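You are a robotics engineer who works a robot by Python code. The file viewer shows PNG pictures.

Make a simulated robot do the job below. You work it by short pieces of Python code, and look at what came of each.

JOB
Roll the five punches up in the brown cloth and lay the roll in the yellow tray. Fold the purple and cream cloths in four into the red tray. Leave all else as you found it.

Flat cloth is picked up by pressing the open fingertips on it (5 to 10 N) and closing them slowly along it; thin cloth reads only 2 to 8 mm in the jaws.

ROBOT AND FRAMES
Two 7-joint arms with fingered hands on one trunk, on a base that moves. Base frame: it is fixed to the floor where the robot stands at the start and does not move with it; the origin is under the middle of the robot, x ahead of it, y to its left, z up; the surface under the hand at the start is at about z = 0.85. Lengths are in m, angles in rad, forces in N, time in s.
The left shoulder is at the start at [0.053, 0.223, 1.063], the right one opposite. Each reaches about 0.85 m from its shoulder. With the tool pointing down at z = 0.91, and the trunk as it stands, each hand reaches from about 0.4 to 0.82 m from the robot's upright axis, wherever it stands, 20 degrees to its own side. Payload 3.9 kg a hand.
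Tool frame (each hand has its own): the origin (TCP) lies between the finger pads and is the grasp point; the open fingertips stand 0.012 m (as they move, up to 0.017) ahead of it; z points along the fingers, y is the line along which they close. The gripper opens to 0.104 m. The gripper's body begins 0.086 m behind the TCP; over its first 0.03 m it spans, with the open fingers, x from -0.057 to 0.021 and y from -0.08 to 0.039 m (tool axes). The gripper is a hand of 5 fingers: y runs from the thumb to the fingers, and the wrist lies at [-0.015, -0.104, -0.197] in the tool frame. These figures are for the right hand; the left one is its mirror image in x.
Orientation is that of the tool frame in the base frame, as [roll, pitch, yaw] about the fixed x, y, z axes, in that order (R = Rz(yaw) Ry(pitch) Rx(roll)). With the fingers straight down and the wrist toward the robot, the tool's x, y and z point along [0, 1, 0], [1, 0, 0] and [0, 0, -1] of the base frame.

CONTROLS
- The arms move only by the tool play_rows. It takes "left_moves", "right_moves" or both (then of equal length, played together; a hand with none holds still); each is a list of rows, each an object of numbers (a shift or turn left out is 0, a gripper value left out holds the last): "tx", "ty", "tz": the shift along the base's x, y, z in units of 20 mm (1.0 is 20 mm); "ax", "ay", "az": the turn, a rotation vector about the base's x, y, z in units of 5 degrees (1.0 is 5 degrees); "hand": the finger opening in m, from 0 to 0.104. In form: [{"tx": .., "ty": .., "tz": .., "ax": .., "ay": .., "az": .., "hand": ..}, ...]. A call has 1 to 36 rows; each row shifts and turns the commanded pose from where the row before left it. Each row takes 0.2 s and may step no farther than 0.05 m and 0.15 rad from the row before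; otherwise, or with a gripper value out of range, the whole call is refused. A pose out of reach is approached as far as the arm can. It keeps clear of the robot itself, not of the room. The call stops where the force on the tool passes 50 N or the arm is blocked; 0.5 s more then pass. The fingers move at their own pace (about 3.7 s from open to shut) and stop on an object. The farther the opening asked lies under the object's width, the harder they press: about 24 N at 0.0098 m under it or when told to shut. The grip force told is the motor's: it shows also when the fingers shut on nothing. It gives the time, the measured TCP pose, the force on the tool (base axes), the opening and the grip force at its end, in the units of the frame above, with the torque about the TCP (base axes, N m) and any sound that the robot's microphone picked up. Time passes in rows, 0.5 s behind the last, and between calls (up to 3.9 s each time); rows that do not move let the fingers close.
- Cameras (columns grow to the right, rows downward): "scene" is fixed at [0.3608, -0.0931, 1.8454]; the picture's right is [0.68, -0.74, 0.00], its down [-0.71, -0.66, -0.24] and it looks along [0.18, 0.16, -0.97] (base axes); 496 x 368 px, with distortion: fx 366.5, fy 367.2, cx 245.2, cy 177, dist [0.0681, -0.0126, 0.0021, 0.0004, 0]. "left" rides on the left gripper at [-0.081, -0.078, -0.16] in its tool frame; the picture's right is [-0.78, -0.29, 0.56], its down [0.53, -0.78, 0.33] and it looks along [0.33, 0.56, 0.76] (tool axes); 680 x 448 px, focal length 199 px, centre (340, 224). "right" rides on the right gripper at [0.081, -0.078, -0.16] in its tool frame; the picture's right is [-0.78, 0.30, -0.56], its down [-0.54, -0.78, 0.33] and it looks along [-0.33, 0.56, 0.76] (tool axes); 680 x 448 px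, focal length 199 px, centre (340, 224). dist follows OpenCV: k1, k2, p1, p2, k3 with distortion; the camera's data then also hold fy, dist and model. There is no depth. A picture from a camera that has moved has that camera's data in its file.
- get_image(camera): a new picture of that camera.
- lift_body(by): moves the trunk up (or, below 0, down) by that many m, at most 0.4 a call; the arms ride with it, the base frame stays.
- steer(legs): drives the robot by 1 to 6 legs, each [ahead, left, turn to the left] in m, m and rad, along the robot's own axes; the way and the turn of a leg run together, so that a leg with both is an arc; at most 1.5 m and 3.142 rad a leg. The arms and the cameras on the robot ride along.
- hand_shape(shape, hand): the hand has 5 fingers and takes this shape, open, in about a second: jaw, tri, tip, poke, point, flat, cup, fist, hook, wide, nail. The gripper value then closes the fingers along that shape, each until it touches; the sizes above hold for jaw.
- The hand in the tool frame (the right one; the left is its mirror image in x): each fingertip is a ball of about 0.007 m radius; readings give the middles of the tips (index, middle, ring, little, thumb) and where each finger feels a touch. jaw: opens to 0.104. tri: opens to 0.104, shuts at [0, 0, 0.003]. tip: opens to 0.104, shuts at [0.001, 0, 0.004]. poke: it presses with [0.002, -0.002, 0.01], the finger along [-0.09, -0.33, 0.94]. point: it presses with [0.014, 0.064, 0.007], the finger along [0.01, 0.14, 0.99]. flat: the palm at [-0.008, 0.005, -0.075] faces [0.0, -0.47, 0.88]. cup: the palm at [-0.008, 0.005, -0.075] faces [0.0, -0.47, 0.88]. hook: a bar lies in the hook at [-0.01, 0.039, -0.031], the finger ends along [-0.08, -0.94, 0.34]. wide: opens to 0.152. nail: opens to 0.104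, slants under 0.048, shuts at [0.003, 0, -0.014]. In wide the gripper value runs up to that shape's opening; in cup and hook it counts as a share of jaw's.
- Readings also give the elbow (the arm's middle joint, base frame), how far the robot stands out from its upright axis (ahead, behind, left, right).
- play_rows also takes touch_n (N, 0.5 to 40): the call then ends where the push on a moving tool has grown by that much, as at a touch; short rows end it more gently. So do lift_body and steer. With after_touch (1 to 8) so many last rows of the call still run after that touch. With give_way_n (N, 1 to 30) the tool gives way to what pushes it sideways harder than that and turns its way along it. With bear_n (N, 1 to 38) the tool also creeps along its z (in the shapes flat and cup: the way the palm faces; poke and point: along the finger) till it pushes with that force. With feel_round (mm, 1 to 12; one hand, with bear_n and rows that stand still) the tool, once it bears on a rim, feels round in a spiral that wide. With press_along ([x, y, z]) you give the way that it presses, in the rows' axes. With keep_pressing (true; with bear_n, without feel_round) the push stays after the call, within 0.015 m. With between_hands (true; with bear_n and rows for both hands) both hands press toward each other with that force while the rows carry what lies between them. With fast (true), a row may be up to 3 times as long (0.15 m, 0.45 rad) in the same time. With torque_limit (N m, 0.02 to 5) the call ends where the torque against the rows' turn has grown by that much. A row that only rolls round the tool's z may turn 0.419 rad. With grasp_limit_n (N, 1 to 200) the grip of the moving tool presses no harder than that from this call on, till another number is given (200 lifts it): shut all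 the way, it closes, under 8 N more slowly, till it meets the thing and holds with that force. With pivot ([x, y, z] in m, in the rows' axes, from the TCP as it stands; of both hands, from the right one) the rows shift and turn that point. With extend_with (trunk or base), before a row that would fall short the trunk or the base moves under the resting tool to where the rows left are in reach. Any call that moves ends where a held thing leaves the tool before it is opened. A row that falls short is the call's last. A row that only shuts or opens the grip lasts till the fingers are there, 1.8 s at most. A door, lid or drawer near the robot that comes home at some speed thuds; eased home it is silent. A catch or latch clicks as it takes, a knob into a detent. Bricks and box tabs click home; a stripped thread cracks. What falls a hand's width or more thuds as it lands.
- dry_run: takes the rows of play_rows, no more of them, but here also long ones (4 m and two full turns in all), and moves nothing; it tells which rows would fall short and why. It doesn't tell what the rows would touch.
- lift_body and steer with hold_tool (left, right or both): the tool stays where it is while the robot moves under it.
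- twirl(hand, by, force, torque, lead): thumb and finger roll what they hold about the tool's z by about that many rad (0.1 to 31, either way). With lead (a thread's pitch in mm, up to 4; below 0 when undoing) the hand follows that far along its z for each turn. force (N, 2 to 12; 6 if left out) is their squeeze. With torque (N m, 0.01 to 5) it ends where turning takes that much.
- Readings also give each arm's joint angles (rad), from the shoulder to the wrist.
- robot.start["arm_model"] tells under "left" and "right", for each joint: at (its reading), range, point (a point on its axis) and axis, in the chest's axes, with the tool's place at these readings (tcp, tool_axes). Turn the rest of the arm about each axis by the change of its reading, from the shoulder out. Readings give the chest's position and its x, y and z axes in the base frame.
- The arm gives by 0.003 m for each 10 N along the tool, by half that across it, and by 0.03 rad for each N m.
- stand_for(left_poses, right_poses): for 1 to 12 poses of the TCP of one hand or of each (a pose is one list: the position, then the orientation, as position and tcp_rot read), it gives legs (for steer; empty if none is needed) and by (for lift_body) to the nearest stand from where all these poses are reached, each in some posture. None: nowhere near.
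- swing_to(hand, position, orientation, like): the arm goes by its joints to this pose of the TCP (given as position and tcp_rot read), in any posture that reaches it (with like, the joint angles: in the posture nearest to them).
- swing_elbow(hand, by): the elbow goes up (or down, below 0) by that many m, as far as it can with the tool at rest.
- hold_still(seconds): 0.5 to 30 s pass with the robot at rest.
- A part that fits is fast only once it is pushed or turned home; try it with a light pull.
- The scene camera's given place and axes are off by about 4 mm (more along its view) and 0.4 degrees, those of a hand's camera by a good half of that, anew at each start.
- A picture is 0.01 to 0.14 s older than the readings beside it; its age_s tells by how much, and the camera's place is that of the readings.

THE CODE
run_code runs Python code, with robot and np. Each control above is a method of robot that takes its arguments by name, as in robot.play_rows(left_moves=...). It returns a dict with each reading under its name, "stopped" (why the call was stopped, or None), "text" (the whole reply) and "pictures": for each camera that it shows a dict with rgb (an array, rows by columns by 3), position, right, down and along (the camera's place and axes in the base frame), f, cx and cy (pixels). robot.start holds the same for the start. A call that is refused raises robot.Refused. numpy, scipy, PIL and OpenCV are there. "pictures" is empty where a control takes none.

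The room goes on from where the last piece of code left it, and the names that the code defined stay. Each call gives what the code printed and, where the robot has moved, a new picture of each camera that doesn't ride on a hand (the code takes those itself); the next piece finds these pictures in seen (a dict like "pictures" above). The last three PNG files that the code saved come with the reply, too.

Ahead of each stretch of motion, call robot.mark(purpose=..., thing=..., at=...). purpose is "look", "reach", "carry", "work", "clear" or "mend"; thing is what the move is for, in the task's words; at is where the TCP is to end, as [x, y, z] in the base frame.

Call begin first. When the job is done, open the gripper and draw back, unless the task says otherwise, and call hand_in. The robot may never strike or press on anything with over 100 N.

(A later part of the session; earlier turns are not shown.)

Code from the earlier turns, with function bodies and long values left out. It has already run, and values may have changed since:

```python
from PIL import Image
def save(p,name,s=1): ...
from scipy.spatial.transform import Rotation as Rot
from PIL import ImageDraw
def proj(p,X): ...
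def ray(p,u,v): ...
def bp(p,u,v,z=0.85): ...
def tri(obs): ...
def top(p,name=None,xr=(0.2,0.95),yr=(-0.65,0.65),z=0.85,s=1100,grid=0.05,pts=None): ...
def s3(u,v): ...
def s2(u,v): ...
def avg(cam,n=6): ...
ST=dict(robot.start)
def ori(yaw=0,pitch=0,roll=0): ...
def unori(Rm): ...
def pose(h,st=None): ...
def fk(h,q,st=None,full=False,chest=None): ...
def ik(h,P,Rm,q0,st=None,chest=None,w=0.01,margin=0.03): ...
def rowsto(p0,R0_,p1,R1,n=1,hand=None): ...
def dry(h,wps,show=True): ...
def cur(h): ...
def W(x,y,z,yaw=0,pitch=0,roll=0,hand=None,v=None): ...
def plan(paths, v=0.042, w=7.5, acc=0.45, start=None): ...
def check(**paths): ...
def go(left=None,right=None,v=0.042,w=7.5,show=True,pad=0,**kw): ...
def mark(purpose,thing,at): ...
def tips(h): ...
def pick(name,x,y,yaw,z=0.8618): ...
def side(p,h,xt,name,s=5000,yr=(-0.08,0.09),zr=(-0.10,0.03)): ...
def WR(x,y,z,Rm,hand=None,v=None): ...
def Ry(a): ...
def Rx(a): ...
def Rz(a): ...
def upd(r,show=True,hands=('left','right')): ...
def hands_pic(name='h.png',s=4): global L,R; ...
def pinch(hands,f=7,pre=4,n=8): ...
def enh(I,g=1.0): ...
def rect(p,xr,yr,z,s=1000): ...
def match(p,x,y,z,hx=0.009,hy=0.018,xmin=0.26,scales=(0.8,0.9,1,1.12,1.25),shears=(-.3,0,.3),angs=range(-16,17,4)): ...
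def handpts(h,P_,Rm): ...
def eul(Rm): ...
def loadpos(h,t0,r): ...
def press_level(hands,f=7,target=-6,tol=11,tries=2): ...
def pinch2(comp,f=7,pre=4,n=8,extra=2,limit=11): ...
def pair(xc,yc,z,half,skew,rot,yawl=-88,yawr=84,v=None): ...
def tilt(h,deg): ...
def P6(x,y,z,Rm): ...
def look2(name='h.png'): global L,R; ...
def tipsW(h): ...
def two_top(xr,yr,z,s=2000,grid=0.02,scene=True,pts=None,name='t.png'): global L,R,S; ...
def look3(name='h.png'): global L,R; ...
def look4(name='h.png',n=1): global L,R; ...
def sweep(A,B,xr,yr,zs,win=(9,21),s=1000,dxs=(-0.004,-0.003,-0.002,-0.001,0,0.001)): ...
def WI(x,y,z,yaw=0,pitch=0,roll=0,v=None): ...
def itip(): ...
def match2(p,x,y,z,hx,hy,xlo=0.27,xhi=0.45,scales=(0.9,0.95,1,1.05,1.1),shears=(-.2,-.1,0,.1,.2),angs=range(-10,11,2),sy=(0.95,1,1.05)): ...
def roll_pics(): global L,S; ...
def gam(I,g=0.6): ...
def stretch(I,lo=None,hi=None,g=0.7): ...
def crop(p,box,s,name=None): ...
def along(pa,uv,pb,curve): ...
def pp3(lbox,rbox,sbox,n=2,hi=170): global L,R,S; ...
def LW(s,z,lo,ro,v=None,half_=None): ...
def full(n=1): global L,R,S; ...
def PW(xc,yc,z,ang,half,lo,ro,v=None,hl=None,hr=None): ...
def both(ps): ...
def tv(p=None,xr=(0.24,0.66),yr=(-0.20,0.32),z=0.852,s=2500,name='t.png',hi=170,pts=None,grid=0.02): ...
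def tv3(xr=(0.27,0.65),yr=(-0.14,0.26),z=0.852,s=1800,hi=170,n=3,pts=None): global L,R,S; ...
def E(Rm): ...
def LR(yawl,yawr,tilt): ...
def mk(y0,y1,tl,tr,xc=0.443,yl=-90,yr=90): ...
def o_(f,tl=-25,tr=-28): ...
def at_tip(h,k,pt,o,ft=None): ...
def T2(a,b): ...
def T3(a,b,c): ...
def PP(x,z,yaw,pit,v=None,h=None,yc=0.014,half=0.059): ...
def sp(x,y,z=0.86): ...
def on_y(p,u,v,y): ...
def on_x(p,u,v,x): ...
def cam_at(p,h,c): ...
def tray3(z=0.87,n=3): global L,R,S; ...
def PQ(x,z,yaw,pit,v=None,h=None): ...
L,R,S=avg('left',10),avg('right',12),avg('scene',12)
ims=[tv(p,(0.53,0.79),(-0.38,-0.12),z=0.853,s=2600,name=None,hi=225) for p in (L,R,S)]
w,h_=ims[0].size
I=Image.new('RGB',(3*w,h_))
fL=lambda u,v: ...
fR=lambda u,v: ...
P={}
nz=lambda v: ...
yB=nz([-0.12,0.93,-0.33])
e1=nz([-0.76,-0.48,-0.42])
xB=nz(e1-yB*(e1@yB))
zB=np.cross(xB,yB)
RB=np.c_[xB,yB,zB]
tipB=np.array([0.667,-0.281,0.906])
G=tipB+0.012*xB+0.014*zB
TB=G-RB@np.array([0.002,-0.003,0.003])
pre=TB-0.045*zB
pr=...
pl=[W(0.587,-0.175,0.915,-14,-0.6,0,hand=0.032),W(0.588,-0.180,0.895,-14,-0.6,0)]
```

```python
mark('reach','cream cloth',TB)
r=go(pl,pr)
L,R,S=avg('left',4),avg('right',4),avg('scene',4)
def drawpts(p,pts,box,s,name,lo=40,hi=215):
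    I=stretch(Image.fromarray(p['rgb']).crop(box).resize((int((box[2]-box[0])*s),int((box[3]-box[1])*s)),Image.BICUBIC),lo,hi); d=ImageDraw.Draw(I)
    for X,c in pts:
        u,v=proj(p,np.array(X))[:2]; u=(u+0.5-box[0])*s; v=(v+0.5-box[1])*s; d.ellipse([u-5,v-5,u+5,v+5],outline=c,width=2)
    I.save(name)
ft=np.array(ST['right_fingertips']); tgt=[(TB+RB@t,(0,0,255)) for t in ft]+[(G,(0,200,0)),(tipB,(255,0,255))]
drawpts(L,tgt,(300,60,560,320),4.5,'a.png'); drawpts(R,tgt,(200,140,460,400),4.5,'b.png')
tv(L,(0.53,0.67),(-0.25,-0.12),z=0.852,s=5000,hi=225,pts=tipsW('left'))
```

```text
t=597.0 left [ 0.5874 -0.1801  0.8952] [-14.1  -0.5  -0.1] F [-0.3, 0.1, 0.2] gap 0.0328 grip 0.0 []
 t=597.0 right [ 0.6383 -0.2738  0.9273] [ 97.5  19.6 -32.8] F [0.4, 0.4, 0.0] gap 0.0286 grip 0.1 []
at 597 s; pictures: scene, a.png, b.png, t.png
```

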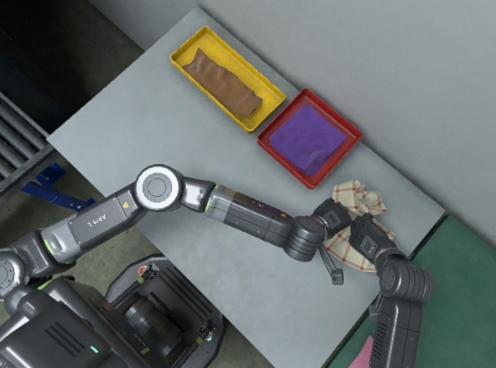

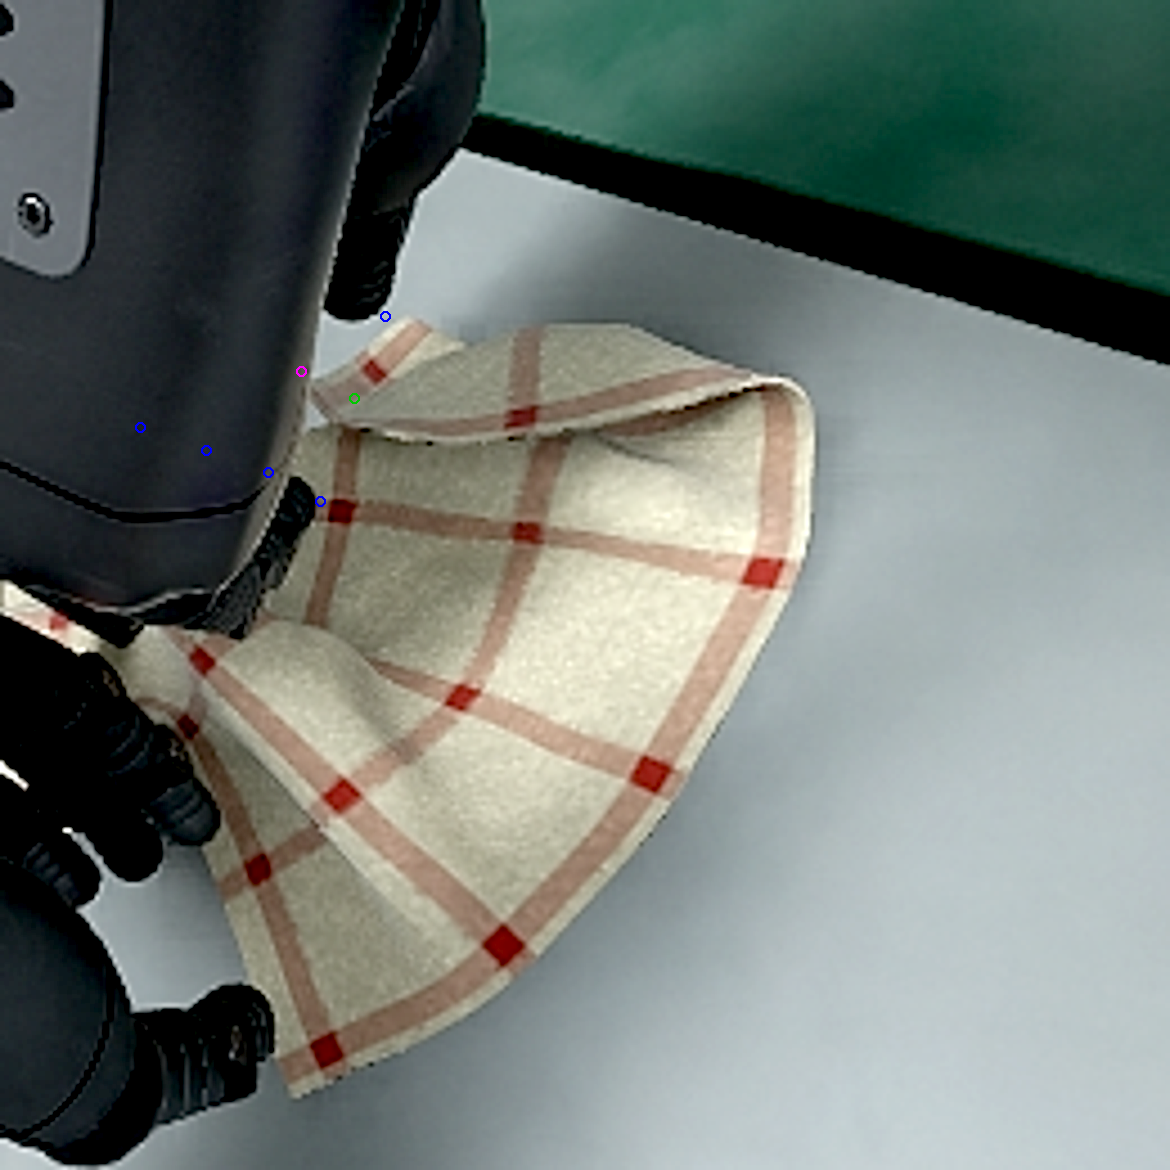

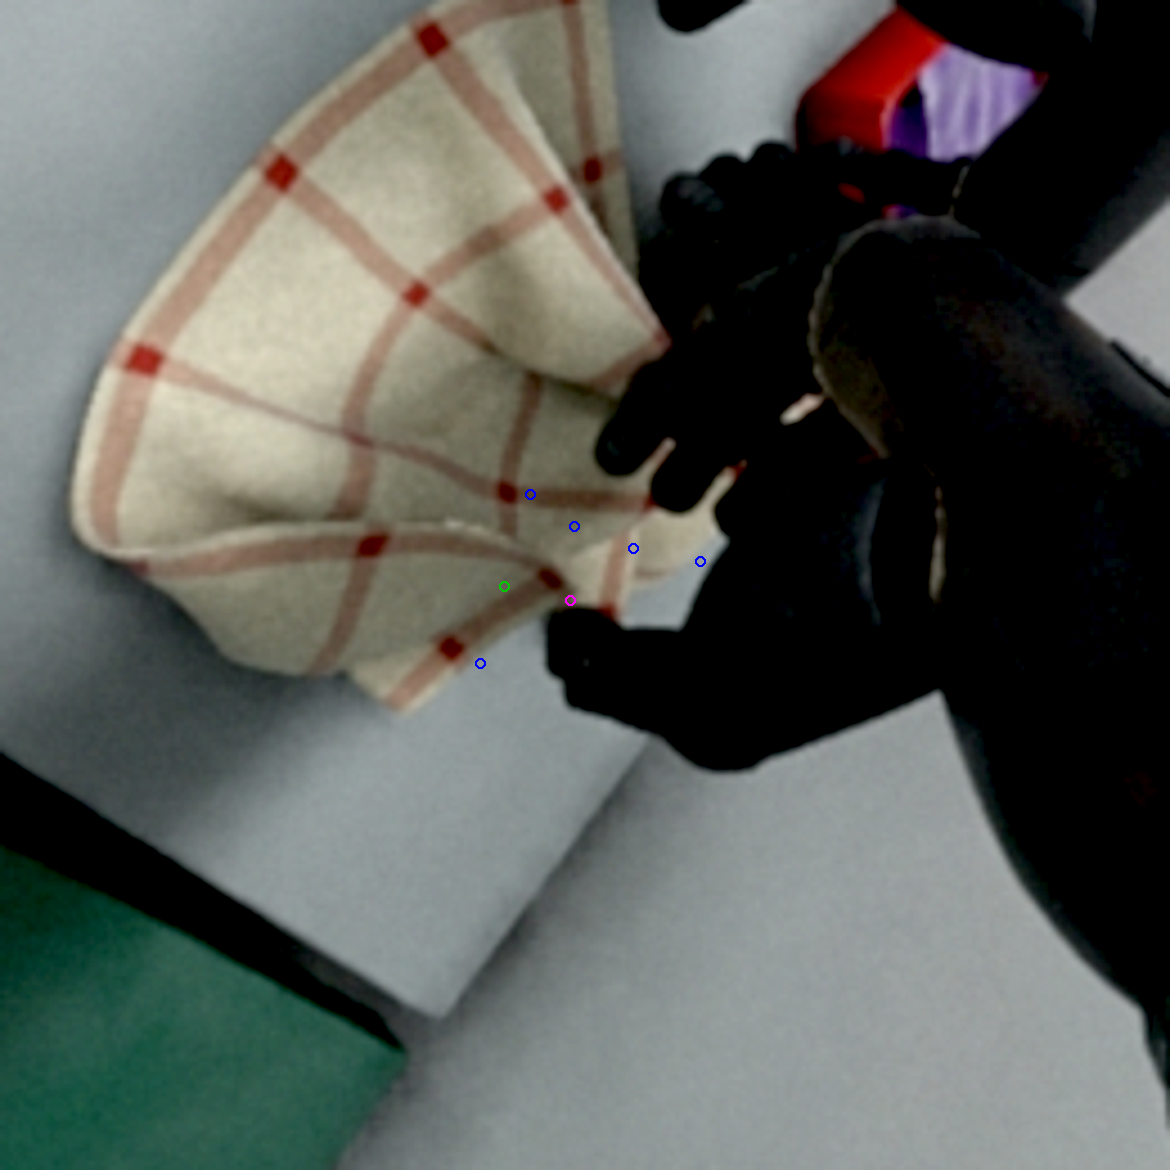

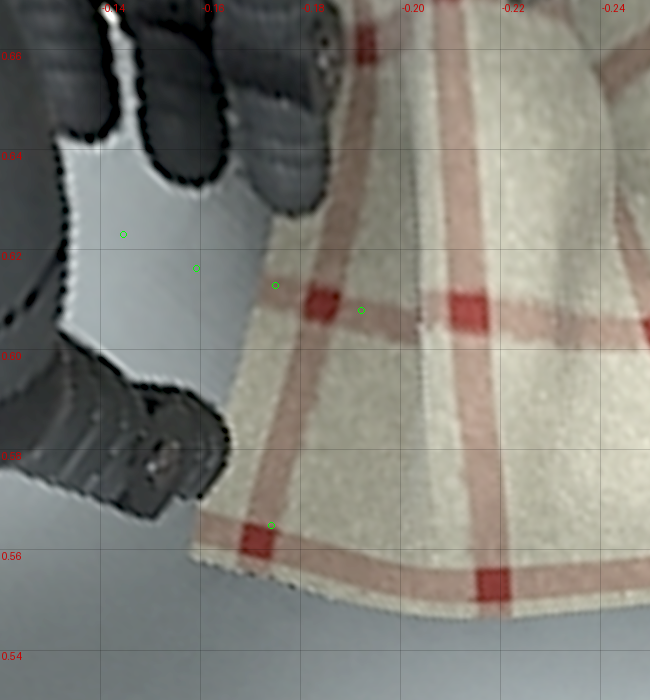

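```python
TB2=TB+np.array([0.0,0.002,-0.001])
pl=[W(0.591,-0.182,0.878,-14,-0.6,0,v=0.012),W(0.5915,-0.182,0.8655,-14,-0.6,0,v=0.008)]
pr=[WR(*(TB2-0.018*zB),RB),WR(*TB2,RB)]
if check(left=pl,right=pr):
    r=go(pl,pr)
    L,R=avg('left',2),avg('right',2)
    drawpts(L,[],(300,60,560,320),4.5,'a.png',lo=15); drawpts(R,[],(200,140,460,400),4.5,'b.png',lo=15)
```

```text
6 rows: every row is in reach
 t=598.6 left [ 0.5922 -0.182   0.8651] [-13.6  -0.7   0.4] F [-0.2, 0.1, 0.2] gap 0.0328 grip 0.1 []
 t=598.6 right [ 0.665  -0.2815  0.8895] [ 97.5  19.4 -32.7] F [0.3, 0.1, 0.1] gap 0.0286 grip 0.0 []
at 599 s; pictures: scene, a.png, b.png
```

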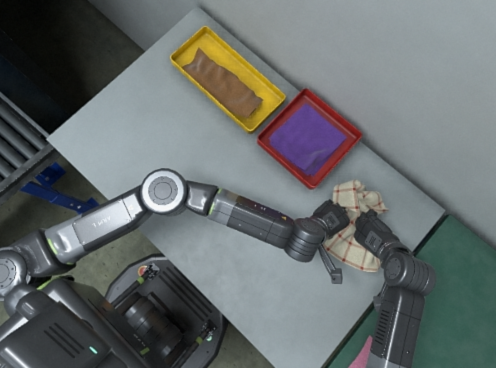

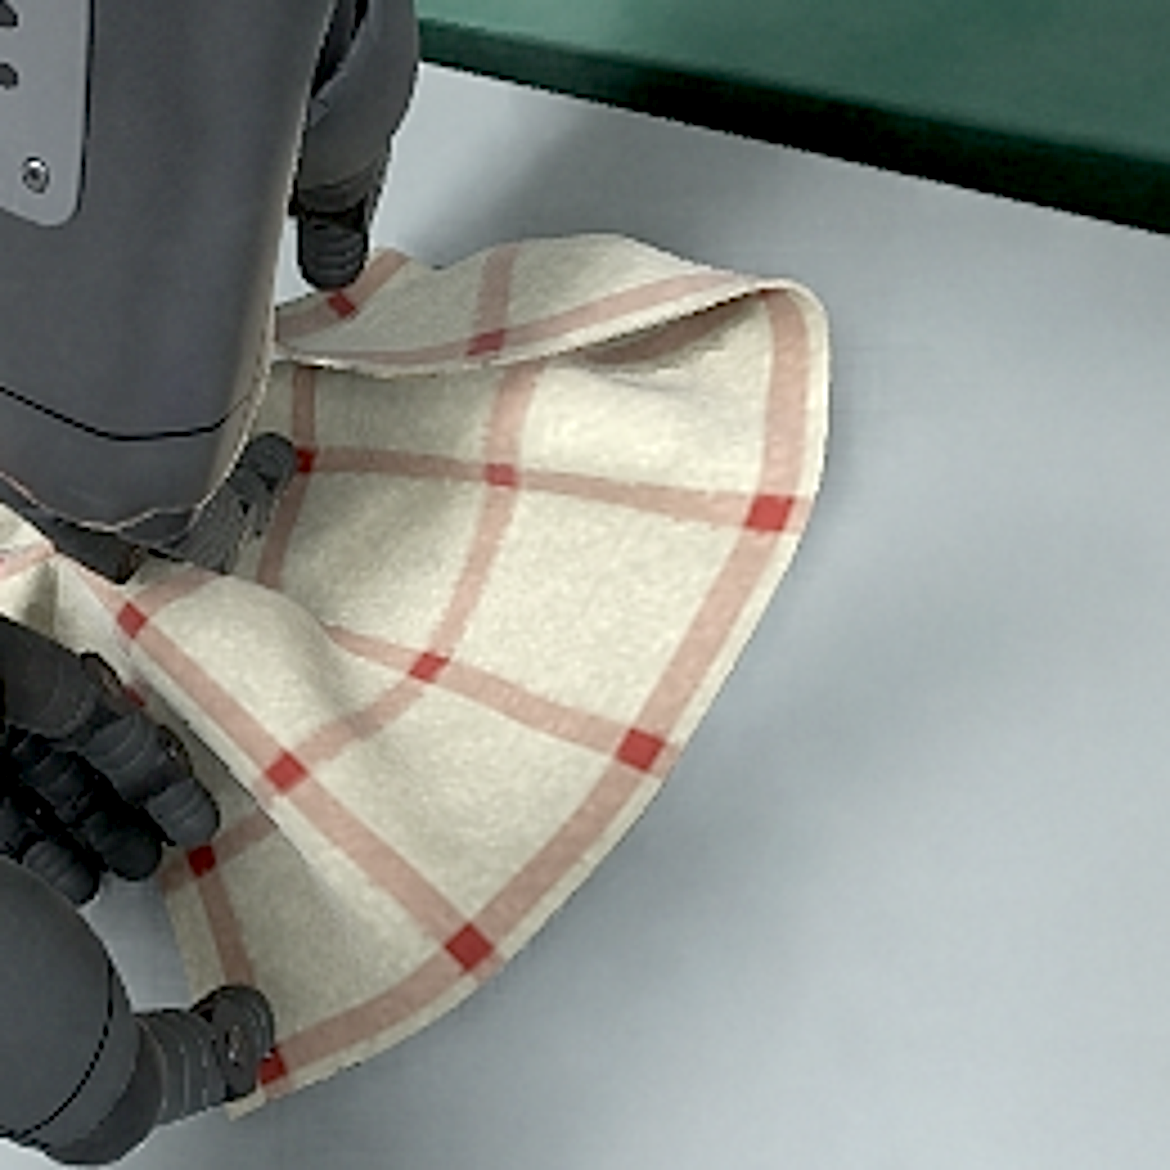

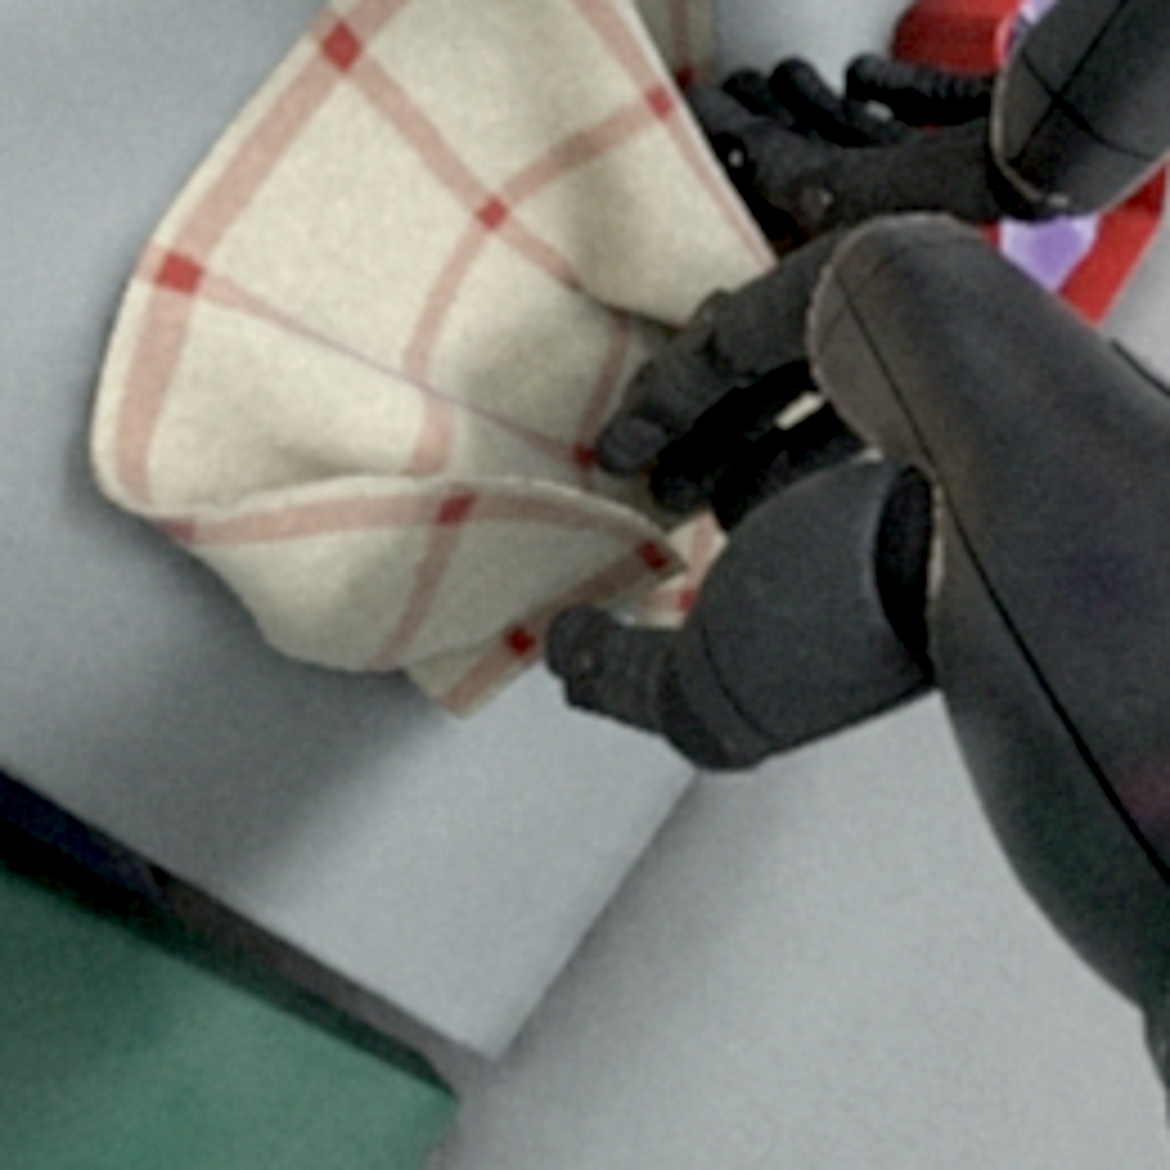

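```python
r=robot.play_rows(right_moves=[dict(hand=0.0)]*8,grasp_limit_n=11); upd(r,hands=['right']); print(ST['right_fingertips'])
r=pinch2({'left':(0.006,-0.0015)})
L,R=avg('left',2),avg('right',2)
drawpts(L,[],(300,60,560,320),4.5,'a.png',lo=15); drawpts(R,[],(200,140,460,400),4.5,'b.png',lo=15)
```

```text
t=601.8 right [ 0.6648 -0.281   0.8899] [ 97.5  19.5 -32.7] F [0.4, 0.2, -0.2] gap 0.0 grip 11.0 []
[[0.0067, 0.0037, 0.0048], [-0.011, 0.0025, 0.004], [-0.028, -0.0015, 0.0001], [-0.0435, 0.0018, -0.0122], [-0.0014, -0.0067, 0.0037]]
 t=606.7 left [ 0.598  -0.1829  0.8627] [-13.7  -0.7   0.3] F [-1.5, 0.8, 6.8] gap 0.0 grip 10.8 []
left [[-0.0051, 0.0033, 0.0037], [0.0113, -0.0003, 0.0041], [0.027, 0.0004, 0.0005], [0.0433, 0.0013, -0.0117], [0.0018, -0.01, 0.0026]]
at 609 s; pictures: scene, a.png, b.png
```

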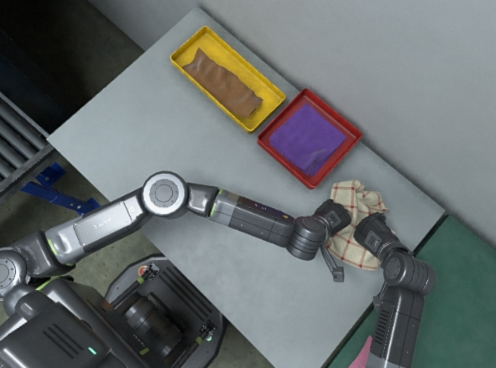

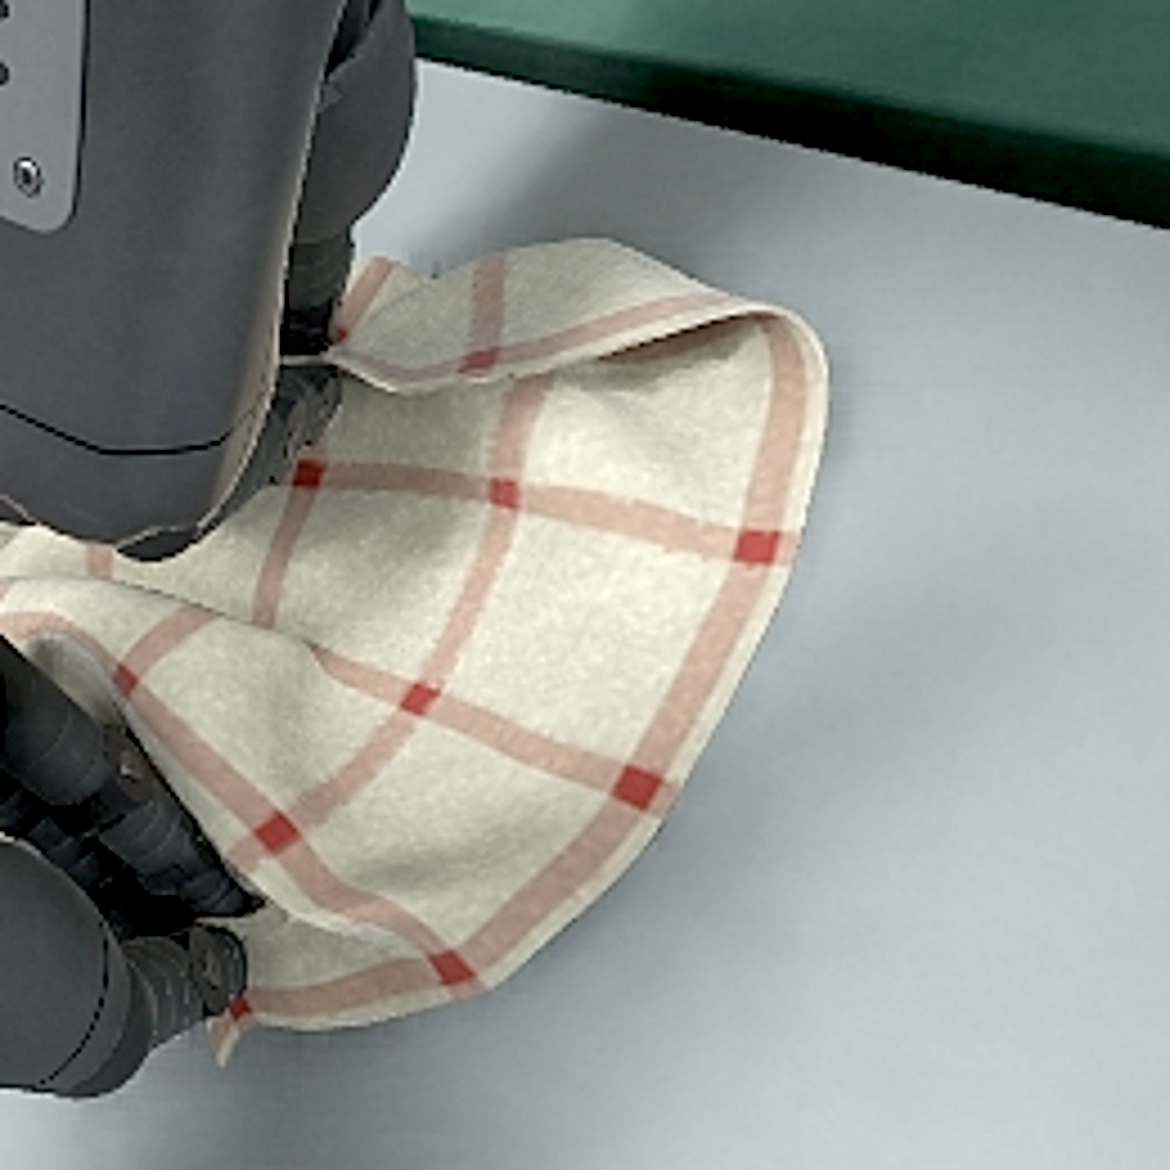

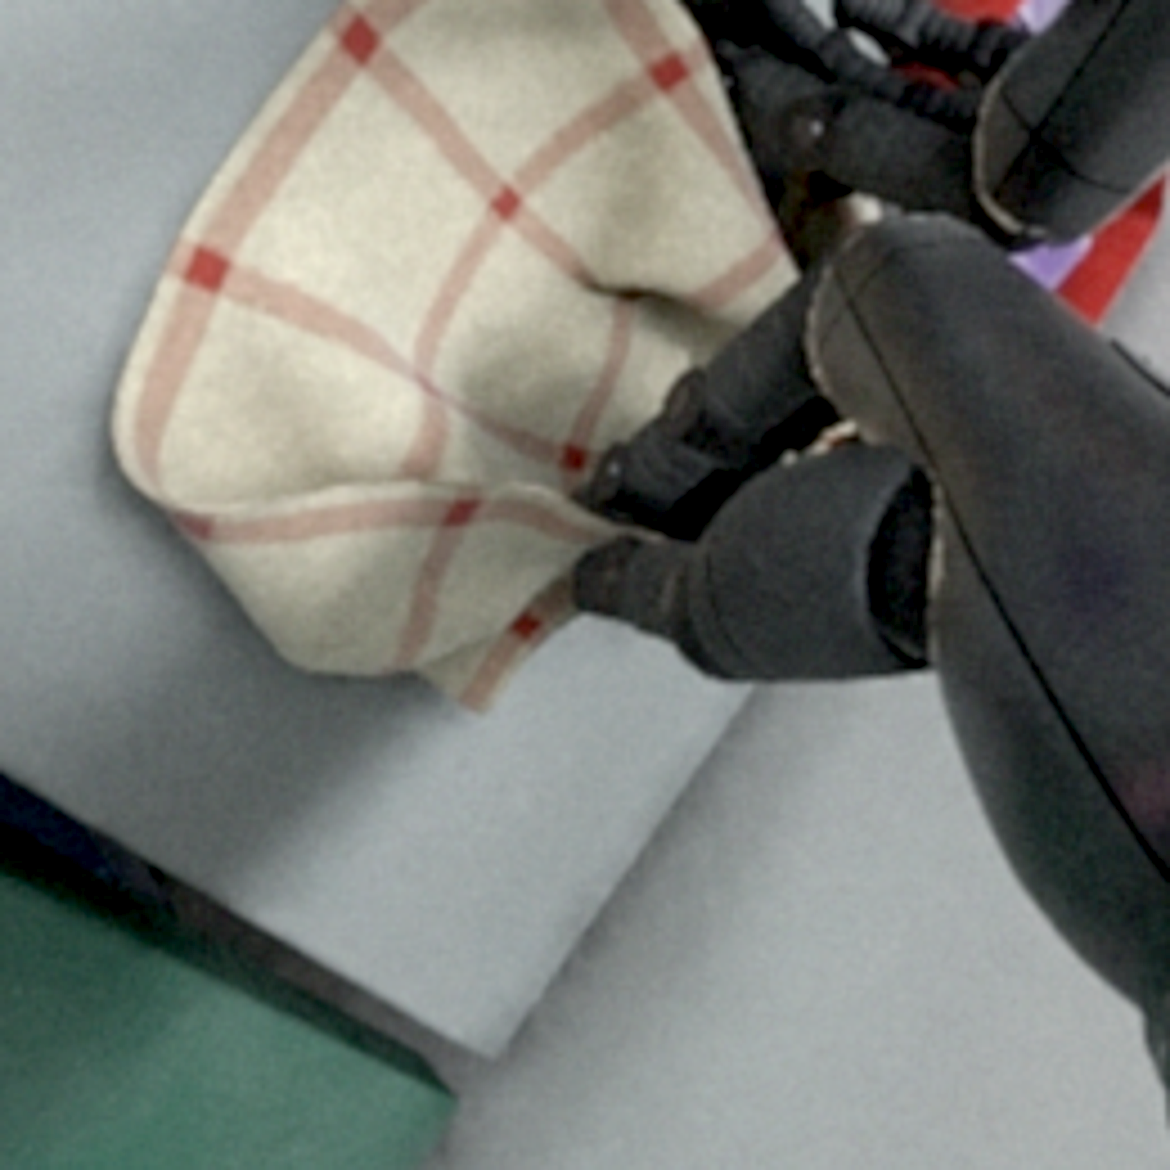

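```python
def slerpR(Ra,Rb,f): return Rot.from_rotvec(f*Rot.from_matrix(Rb@Ra.T).as_rotvec()).as_matrix()@Ra
RR0=pose('right')[1]; RH=ori(8,-15,0)
def creamlift(yc=0.02,xh=0.615,zh=1.20):
    pl=[W(0.596,-0.178,0.89,-14,-1,0,v=0.014),W(0.59,-0.125,0.97,-14,-4,0,v=0.025),W(0.59,-0.02,1.10,-10,-10,0,v=0.03),W(0.60,yc+0.06,zh-0.022,-6,-15,0,v=0.03),W(xh,yc+0.133,zh-0.022,-4,-15,0,v=0.02)]
    pr=[WR(0.655,-0.290,0.915,slerpR(RR0,RH,0.08)),WR(0.625,-0.305,0.99,slerpR(RR0,RH,0.45)),WR(0.60,-0.255,1.12,slerpR(RR0,RH,0.9)),WR(0.60,yc-0.20,zh,RH),WR(xh,yc-0.133,zh,ori(4,-15,0))]
    return pl,pr
pl,pr=creamlift(); check(left=pl,right=pr)
for xe,yw,pt in [(0.30,20,25),(0.30,35,15),(0.31,45,10),(0.33,25,20),(0.30,10,32)]:
    l2=[W(0.46,0.156,1.0,-yw*0.4,0,0),W(xe+0.05,0.156,0.90,-yw*0.9,pt*0.8,0),W(xe,0.156,0.872,-yw,pt,0)]
    r2=[W(0.46,-0.116,1.02,yw*0.4,0,0),W(xe+0.04,-0.116,0.91,yw*0.9,pt*0.8,0),W(xe-0.015,-0.116,0.872,yw,pt,0)]
    print(xe,yw,pt); check(left=pl+l2,right=pr+r2)
```

```text
23 rows: every row is in reach
0.3 20 25
35 rows: every row is in reach
0.3 35 15
35 rows: left hand would fall short: row 34, 35 (row 34: joint 4 at its end (1 is at the shoulder); short by 0.008 m and 0.0 rad; the last pose is in reach with the trunk moved by 0.05 m; with extend_with the robot looks for a place from which the rows are in reach) | right hand would fall short: row 34, 35 (row 34: joint 4 at its end (1 is at the shoulder); short by 0.024 m and 0.017 rad; the last pose is in reach with the trunk moved by 0.1 m; with extend_with the robot looks for a place from which the rows are in reach)
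0.31 45 10
34 rows: left hand would fall short: row 33, 34 (row 33: joint 4 at its end (1 is at the shoulder); short by 0.005 m and 0.0 rad; the last pose is in reach with the trunk moved by 0.05 m; with extend_with the robot looks for a place from which the rows are in reach) | right hand would fall short: row 33, 34 (row 33: joint 4 at its end (1 is at the shoulder); short by 0.022 m and 0.017 rad; the last pose is in reach with the trunk moved by 0.1 m; with extend_with the robot looks for a place from which the rows are in reach)
0.33 25 20
34 rows: every row is in reach
0.3 10 32
35 rows: every row is in reach
at 612 s; pictures: scene
```

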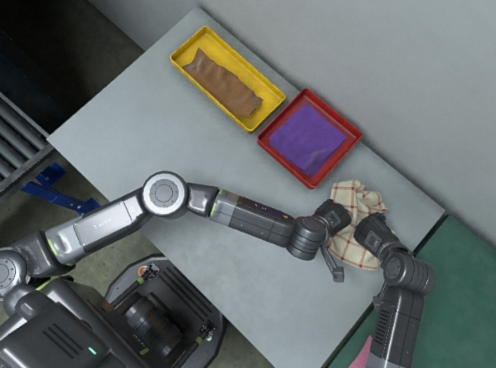

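```python
yc=0.0
pl=[W(0.596,-0.178,0.89,-14,-1,0,v=0.014),W(0.585,-0.135,0.98,-14,-4,0,v=0.025),W(0.575,-0.075,1.13,-10,-10,0,v=0.03),W(0.585,0.02,1.178,-6,-14,0,v=0.03),W(0.605,yc+0.131,1.178,-4,-15,0,v=0.025)]
pr=[WR(0.655,-0.290,0.915,slerpR(RR0,RH,0.08)),WR(0.62,-0.315,1.0,slerpR(RR0,RH,0.5)),WR(0.585,-0.32,1.15,slerpR(RR0,RH,0.95)),WR(0.585,-0.238,1.20,RH),WR(0.605,yc-0.131,1.20,ori(4,-15,0))]
l2=[W(0.46,yc+0.136,1.0,-6,0,0),W(0.35,yc+0.136,0.90,-12,24,0),W(0.30,yc+0.136,0.875,-12,30,0)]
r2=[W(0.46,yc-0.136,1.02,6,0,0),W(0.34,yc-0.136,0.91,12,24,0),W(0.285,yc-0.136,0.875,12,30,0)]
check(left=pl+l2,right=pr+r2)
if check(left=pl,right=pr):
    mark('work','cream cloth',[0.605,0.131,1.178])
    r=go(pl,pr,pad=1)
    full(2)
```

```text
35 rows: every row is in reach
24 rows: every row is in reach
 t=618.1 left [0.6054 0.1304 1.1745] [ -4.4 -14.8   0.3] F [-0.2, -0.1, 0.1] gap 0.0 grip 10.8 []
 t=618.1 right [ 0.6054 -0.1322  1.2   ] [  4.  -15.    0.6] F [0.2, 0.0, 0.0] gap 0.0 grip 11.1 []
at 621 s; pictures: scene, r.png, l.png, s.png
```

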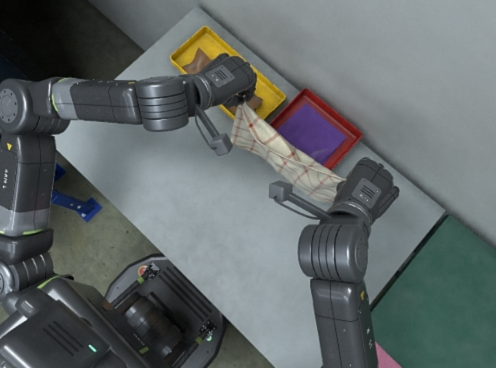

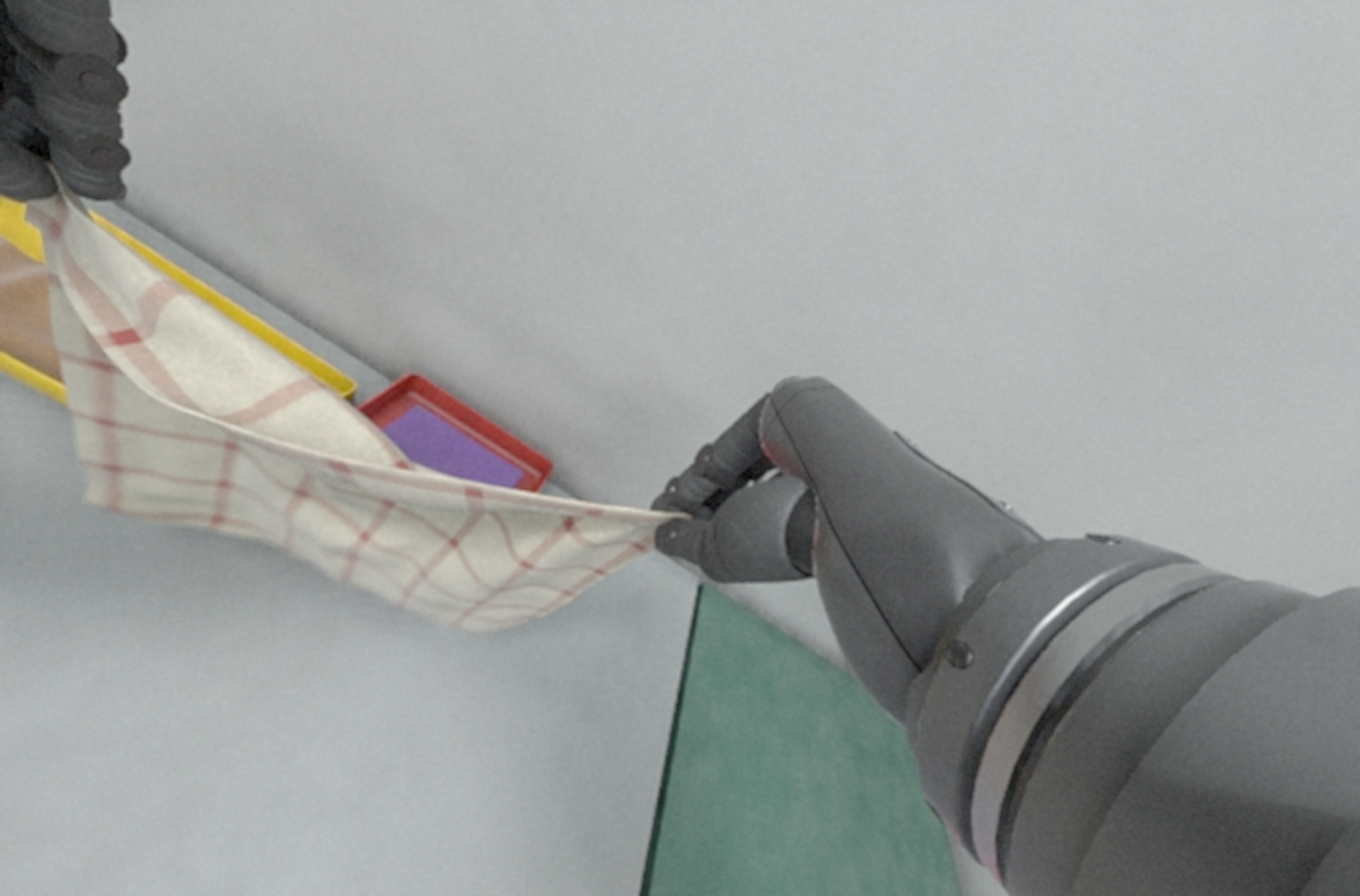

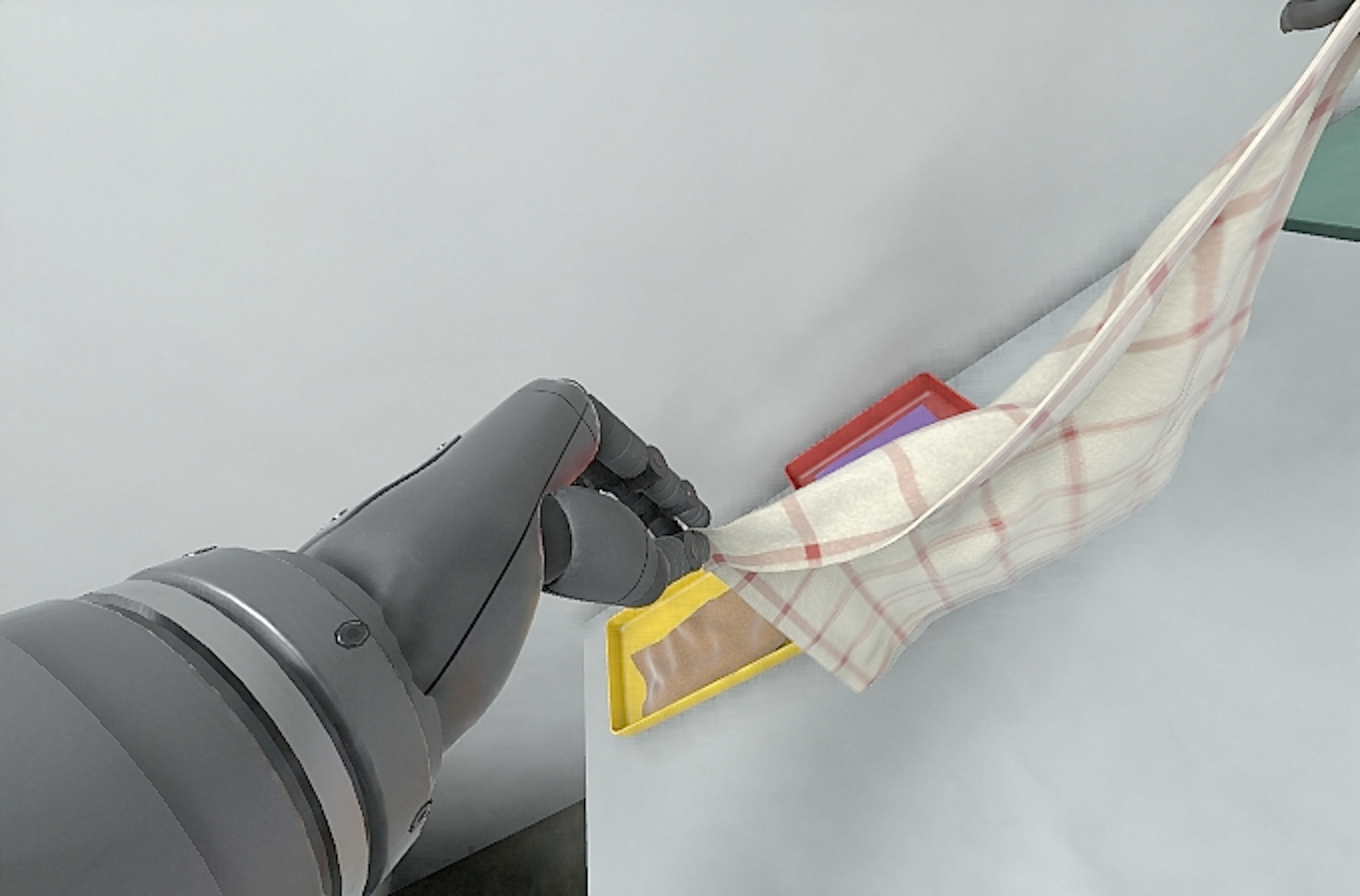

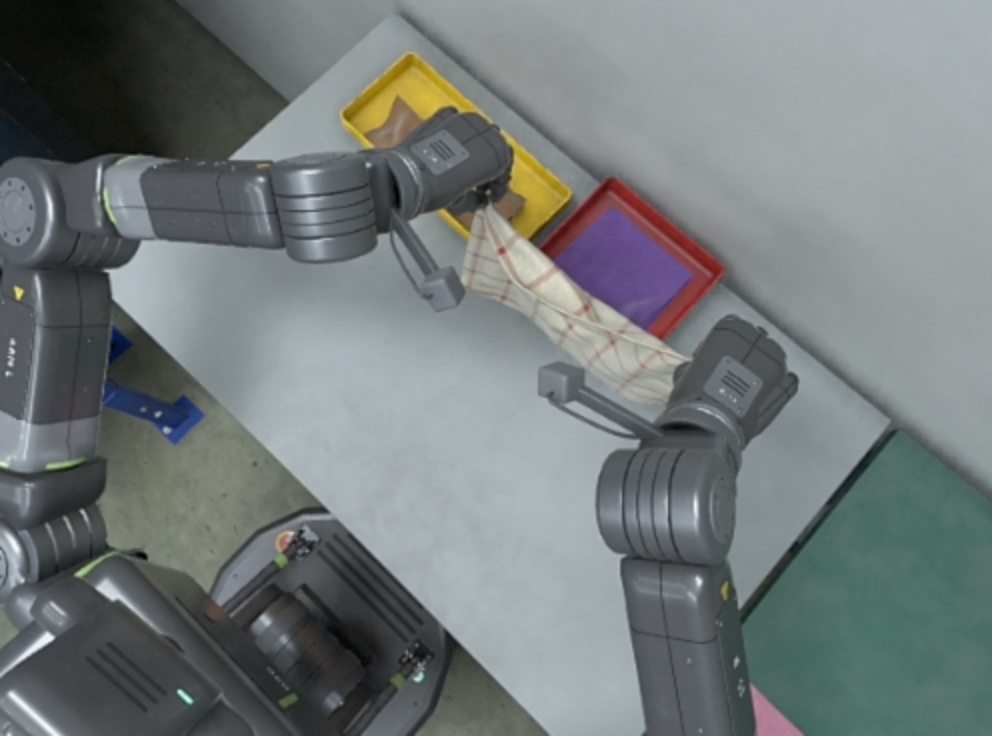

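```python
full(3)
print(cur('left'),cur('right'))
```

```text
[  0.6054       0.1304       1.1745      -4.41858728 -14.81607822
   0.29633151] [  0.6054      -0.1322       1.2          3.98357203 -14.98738803
   0.5931353 ]
at 629 s; pictures: r.png, l.png, s.png
```

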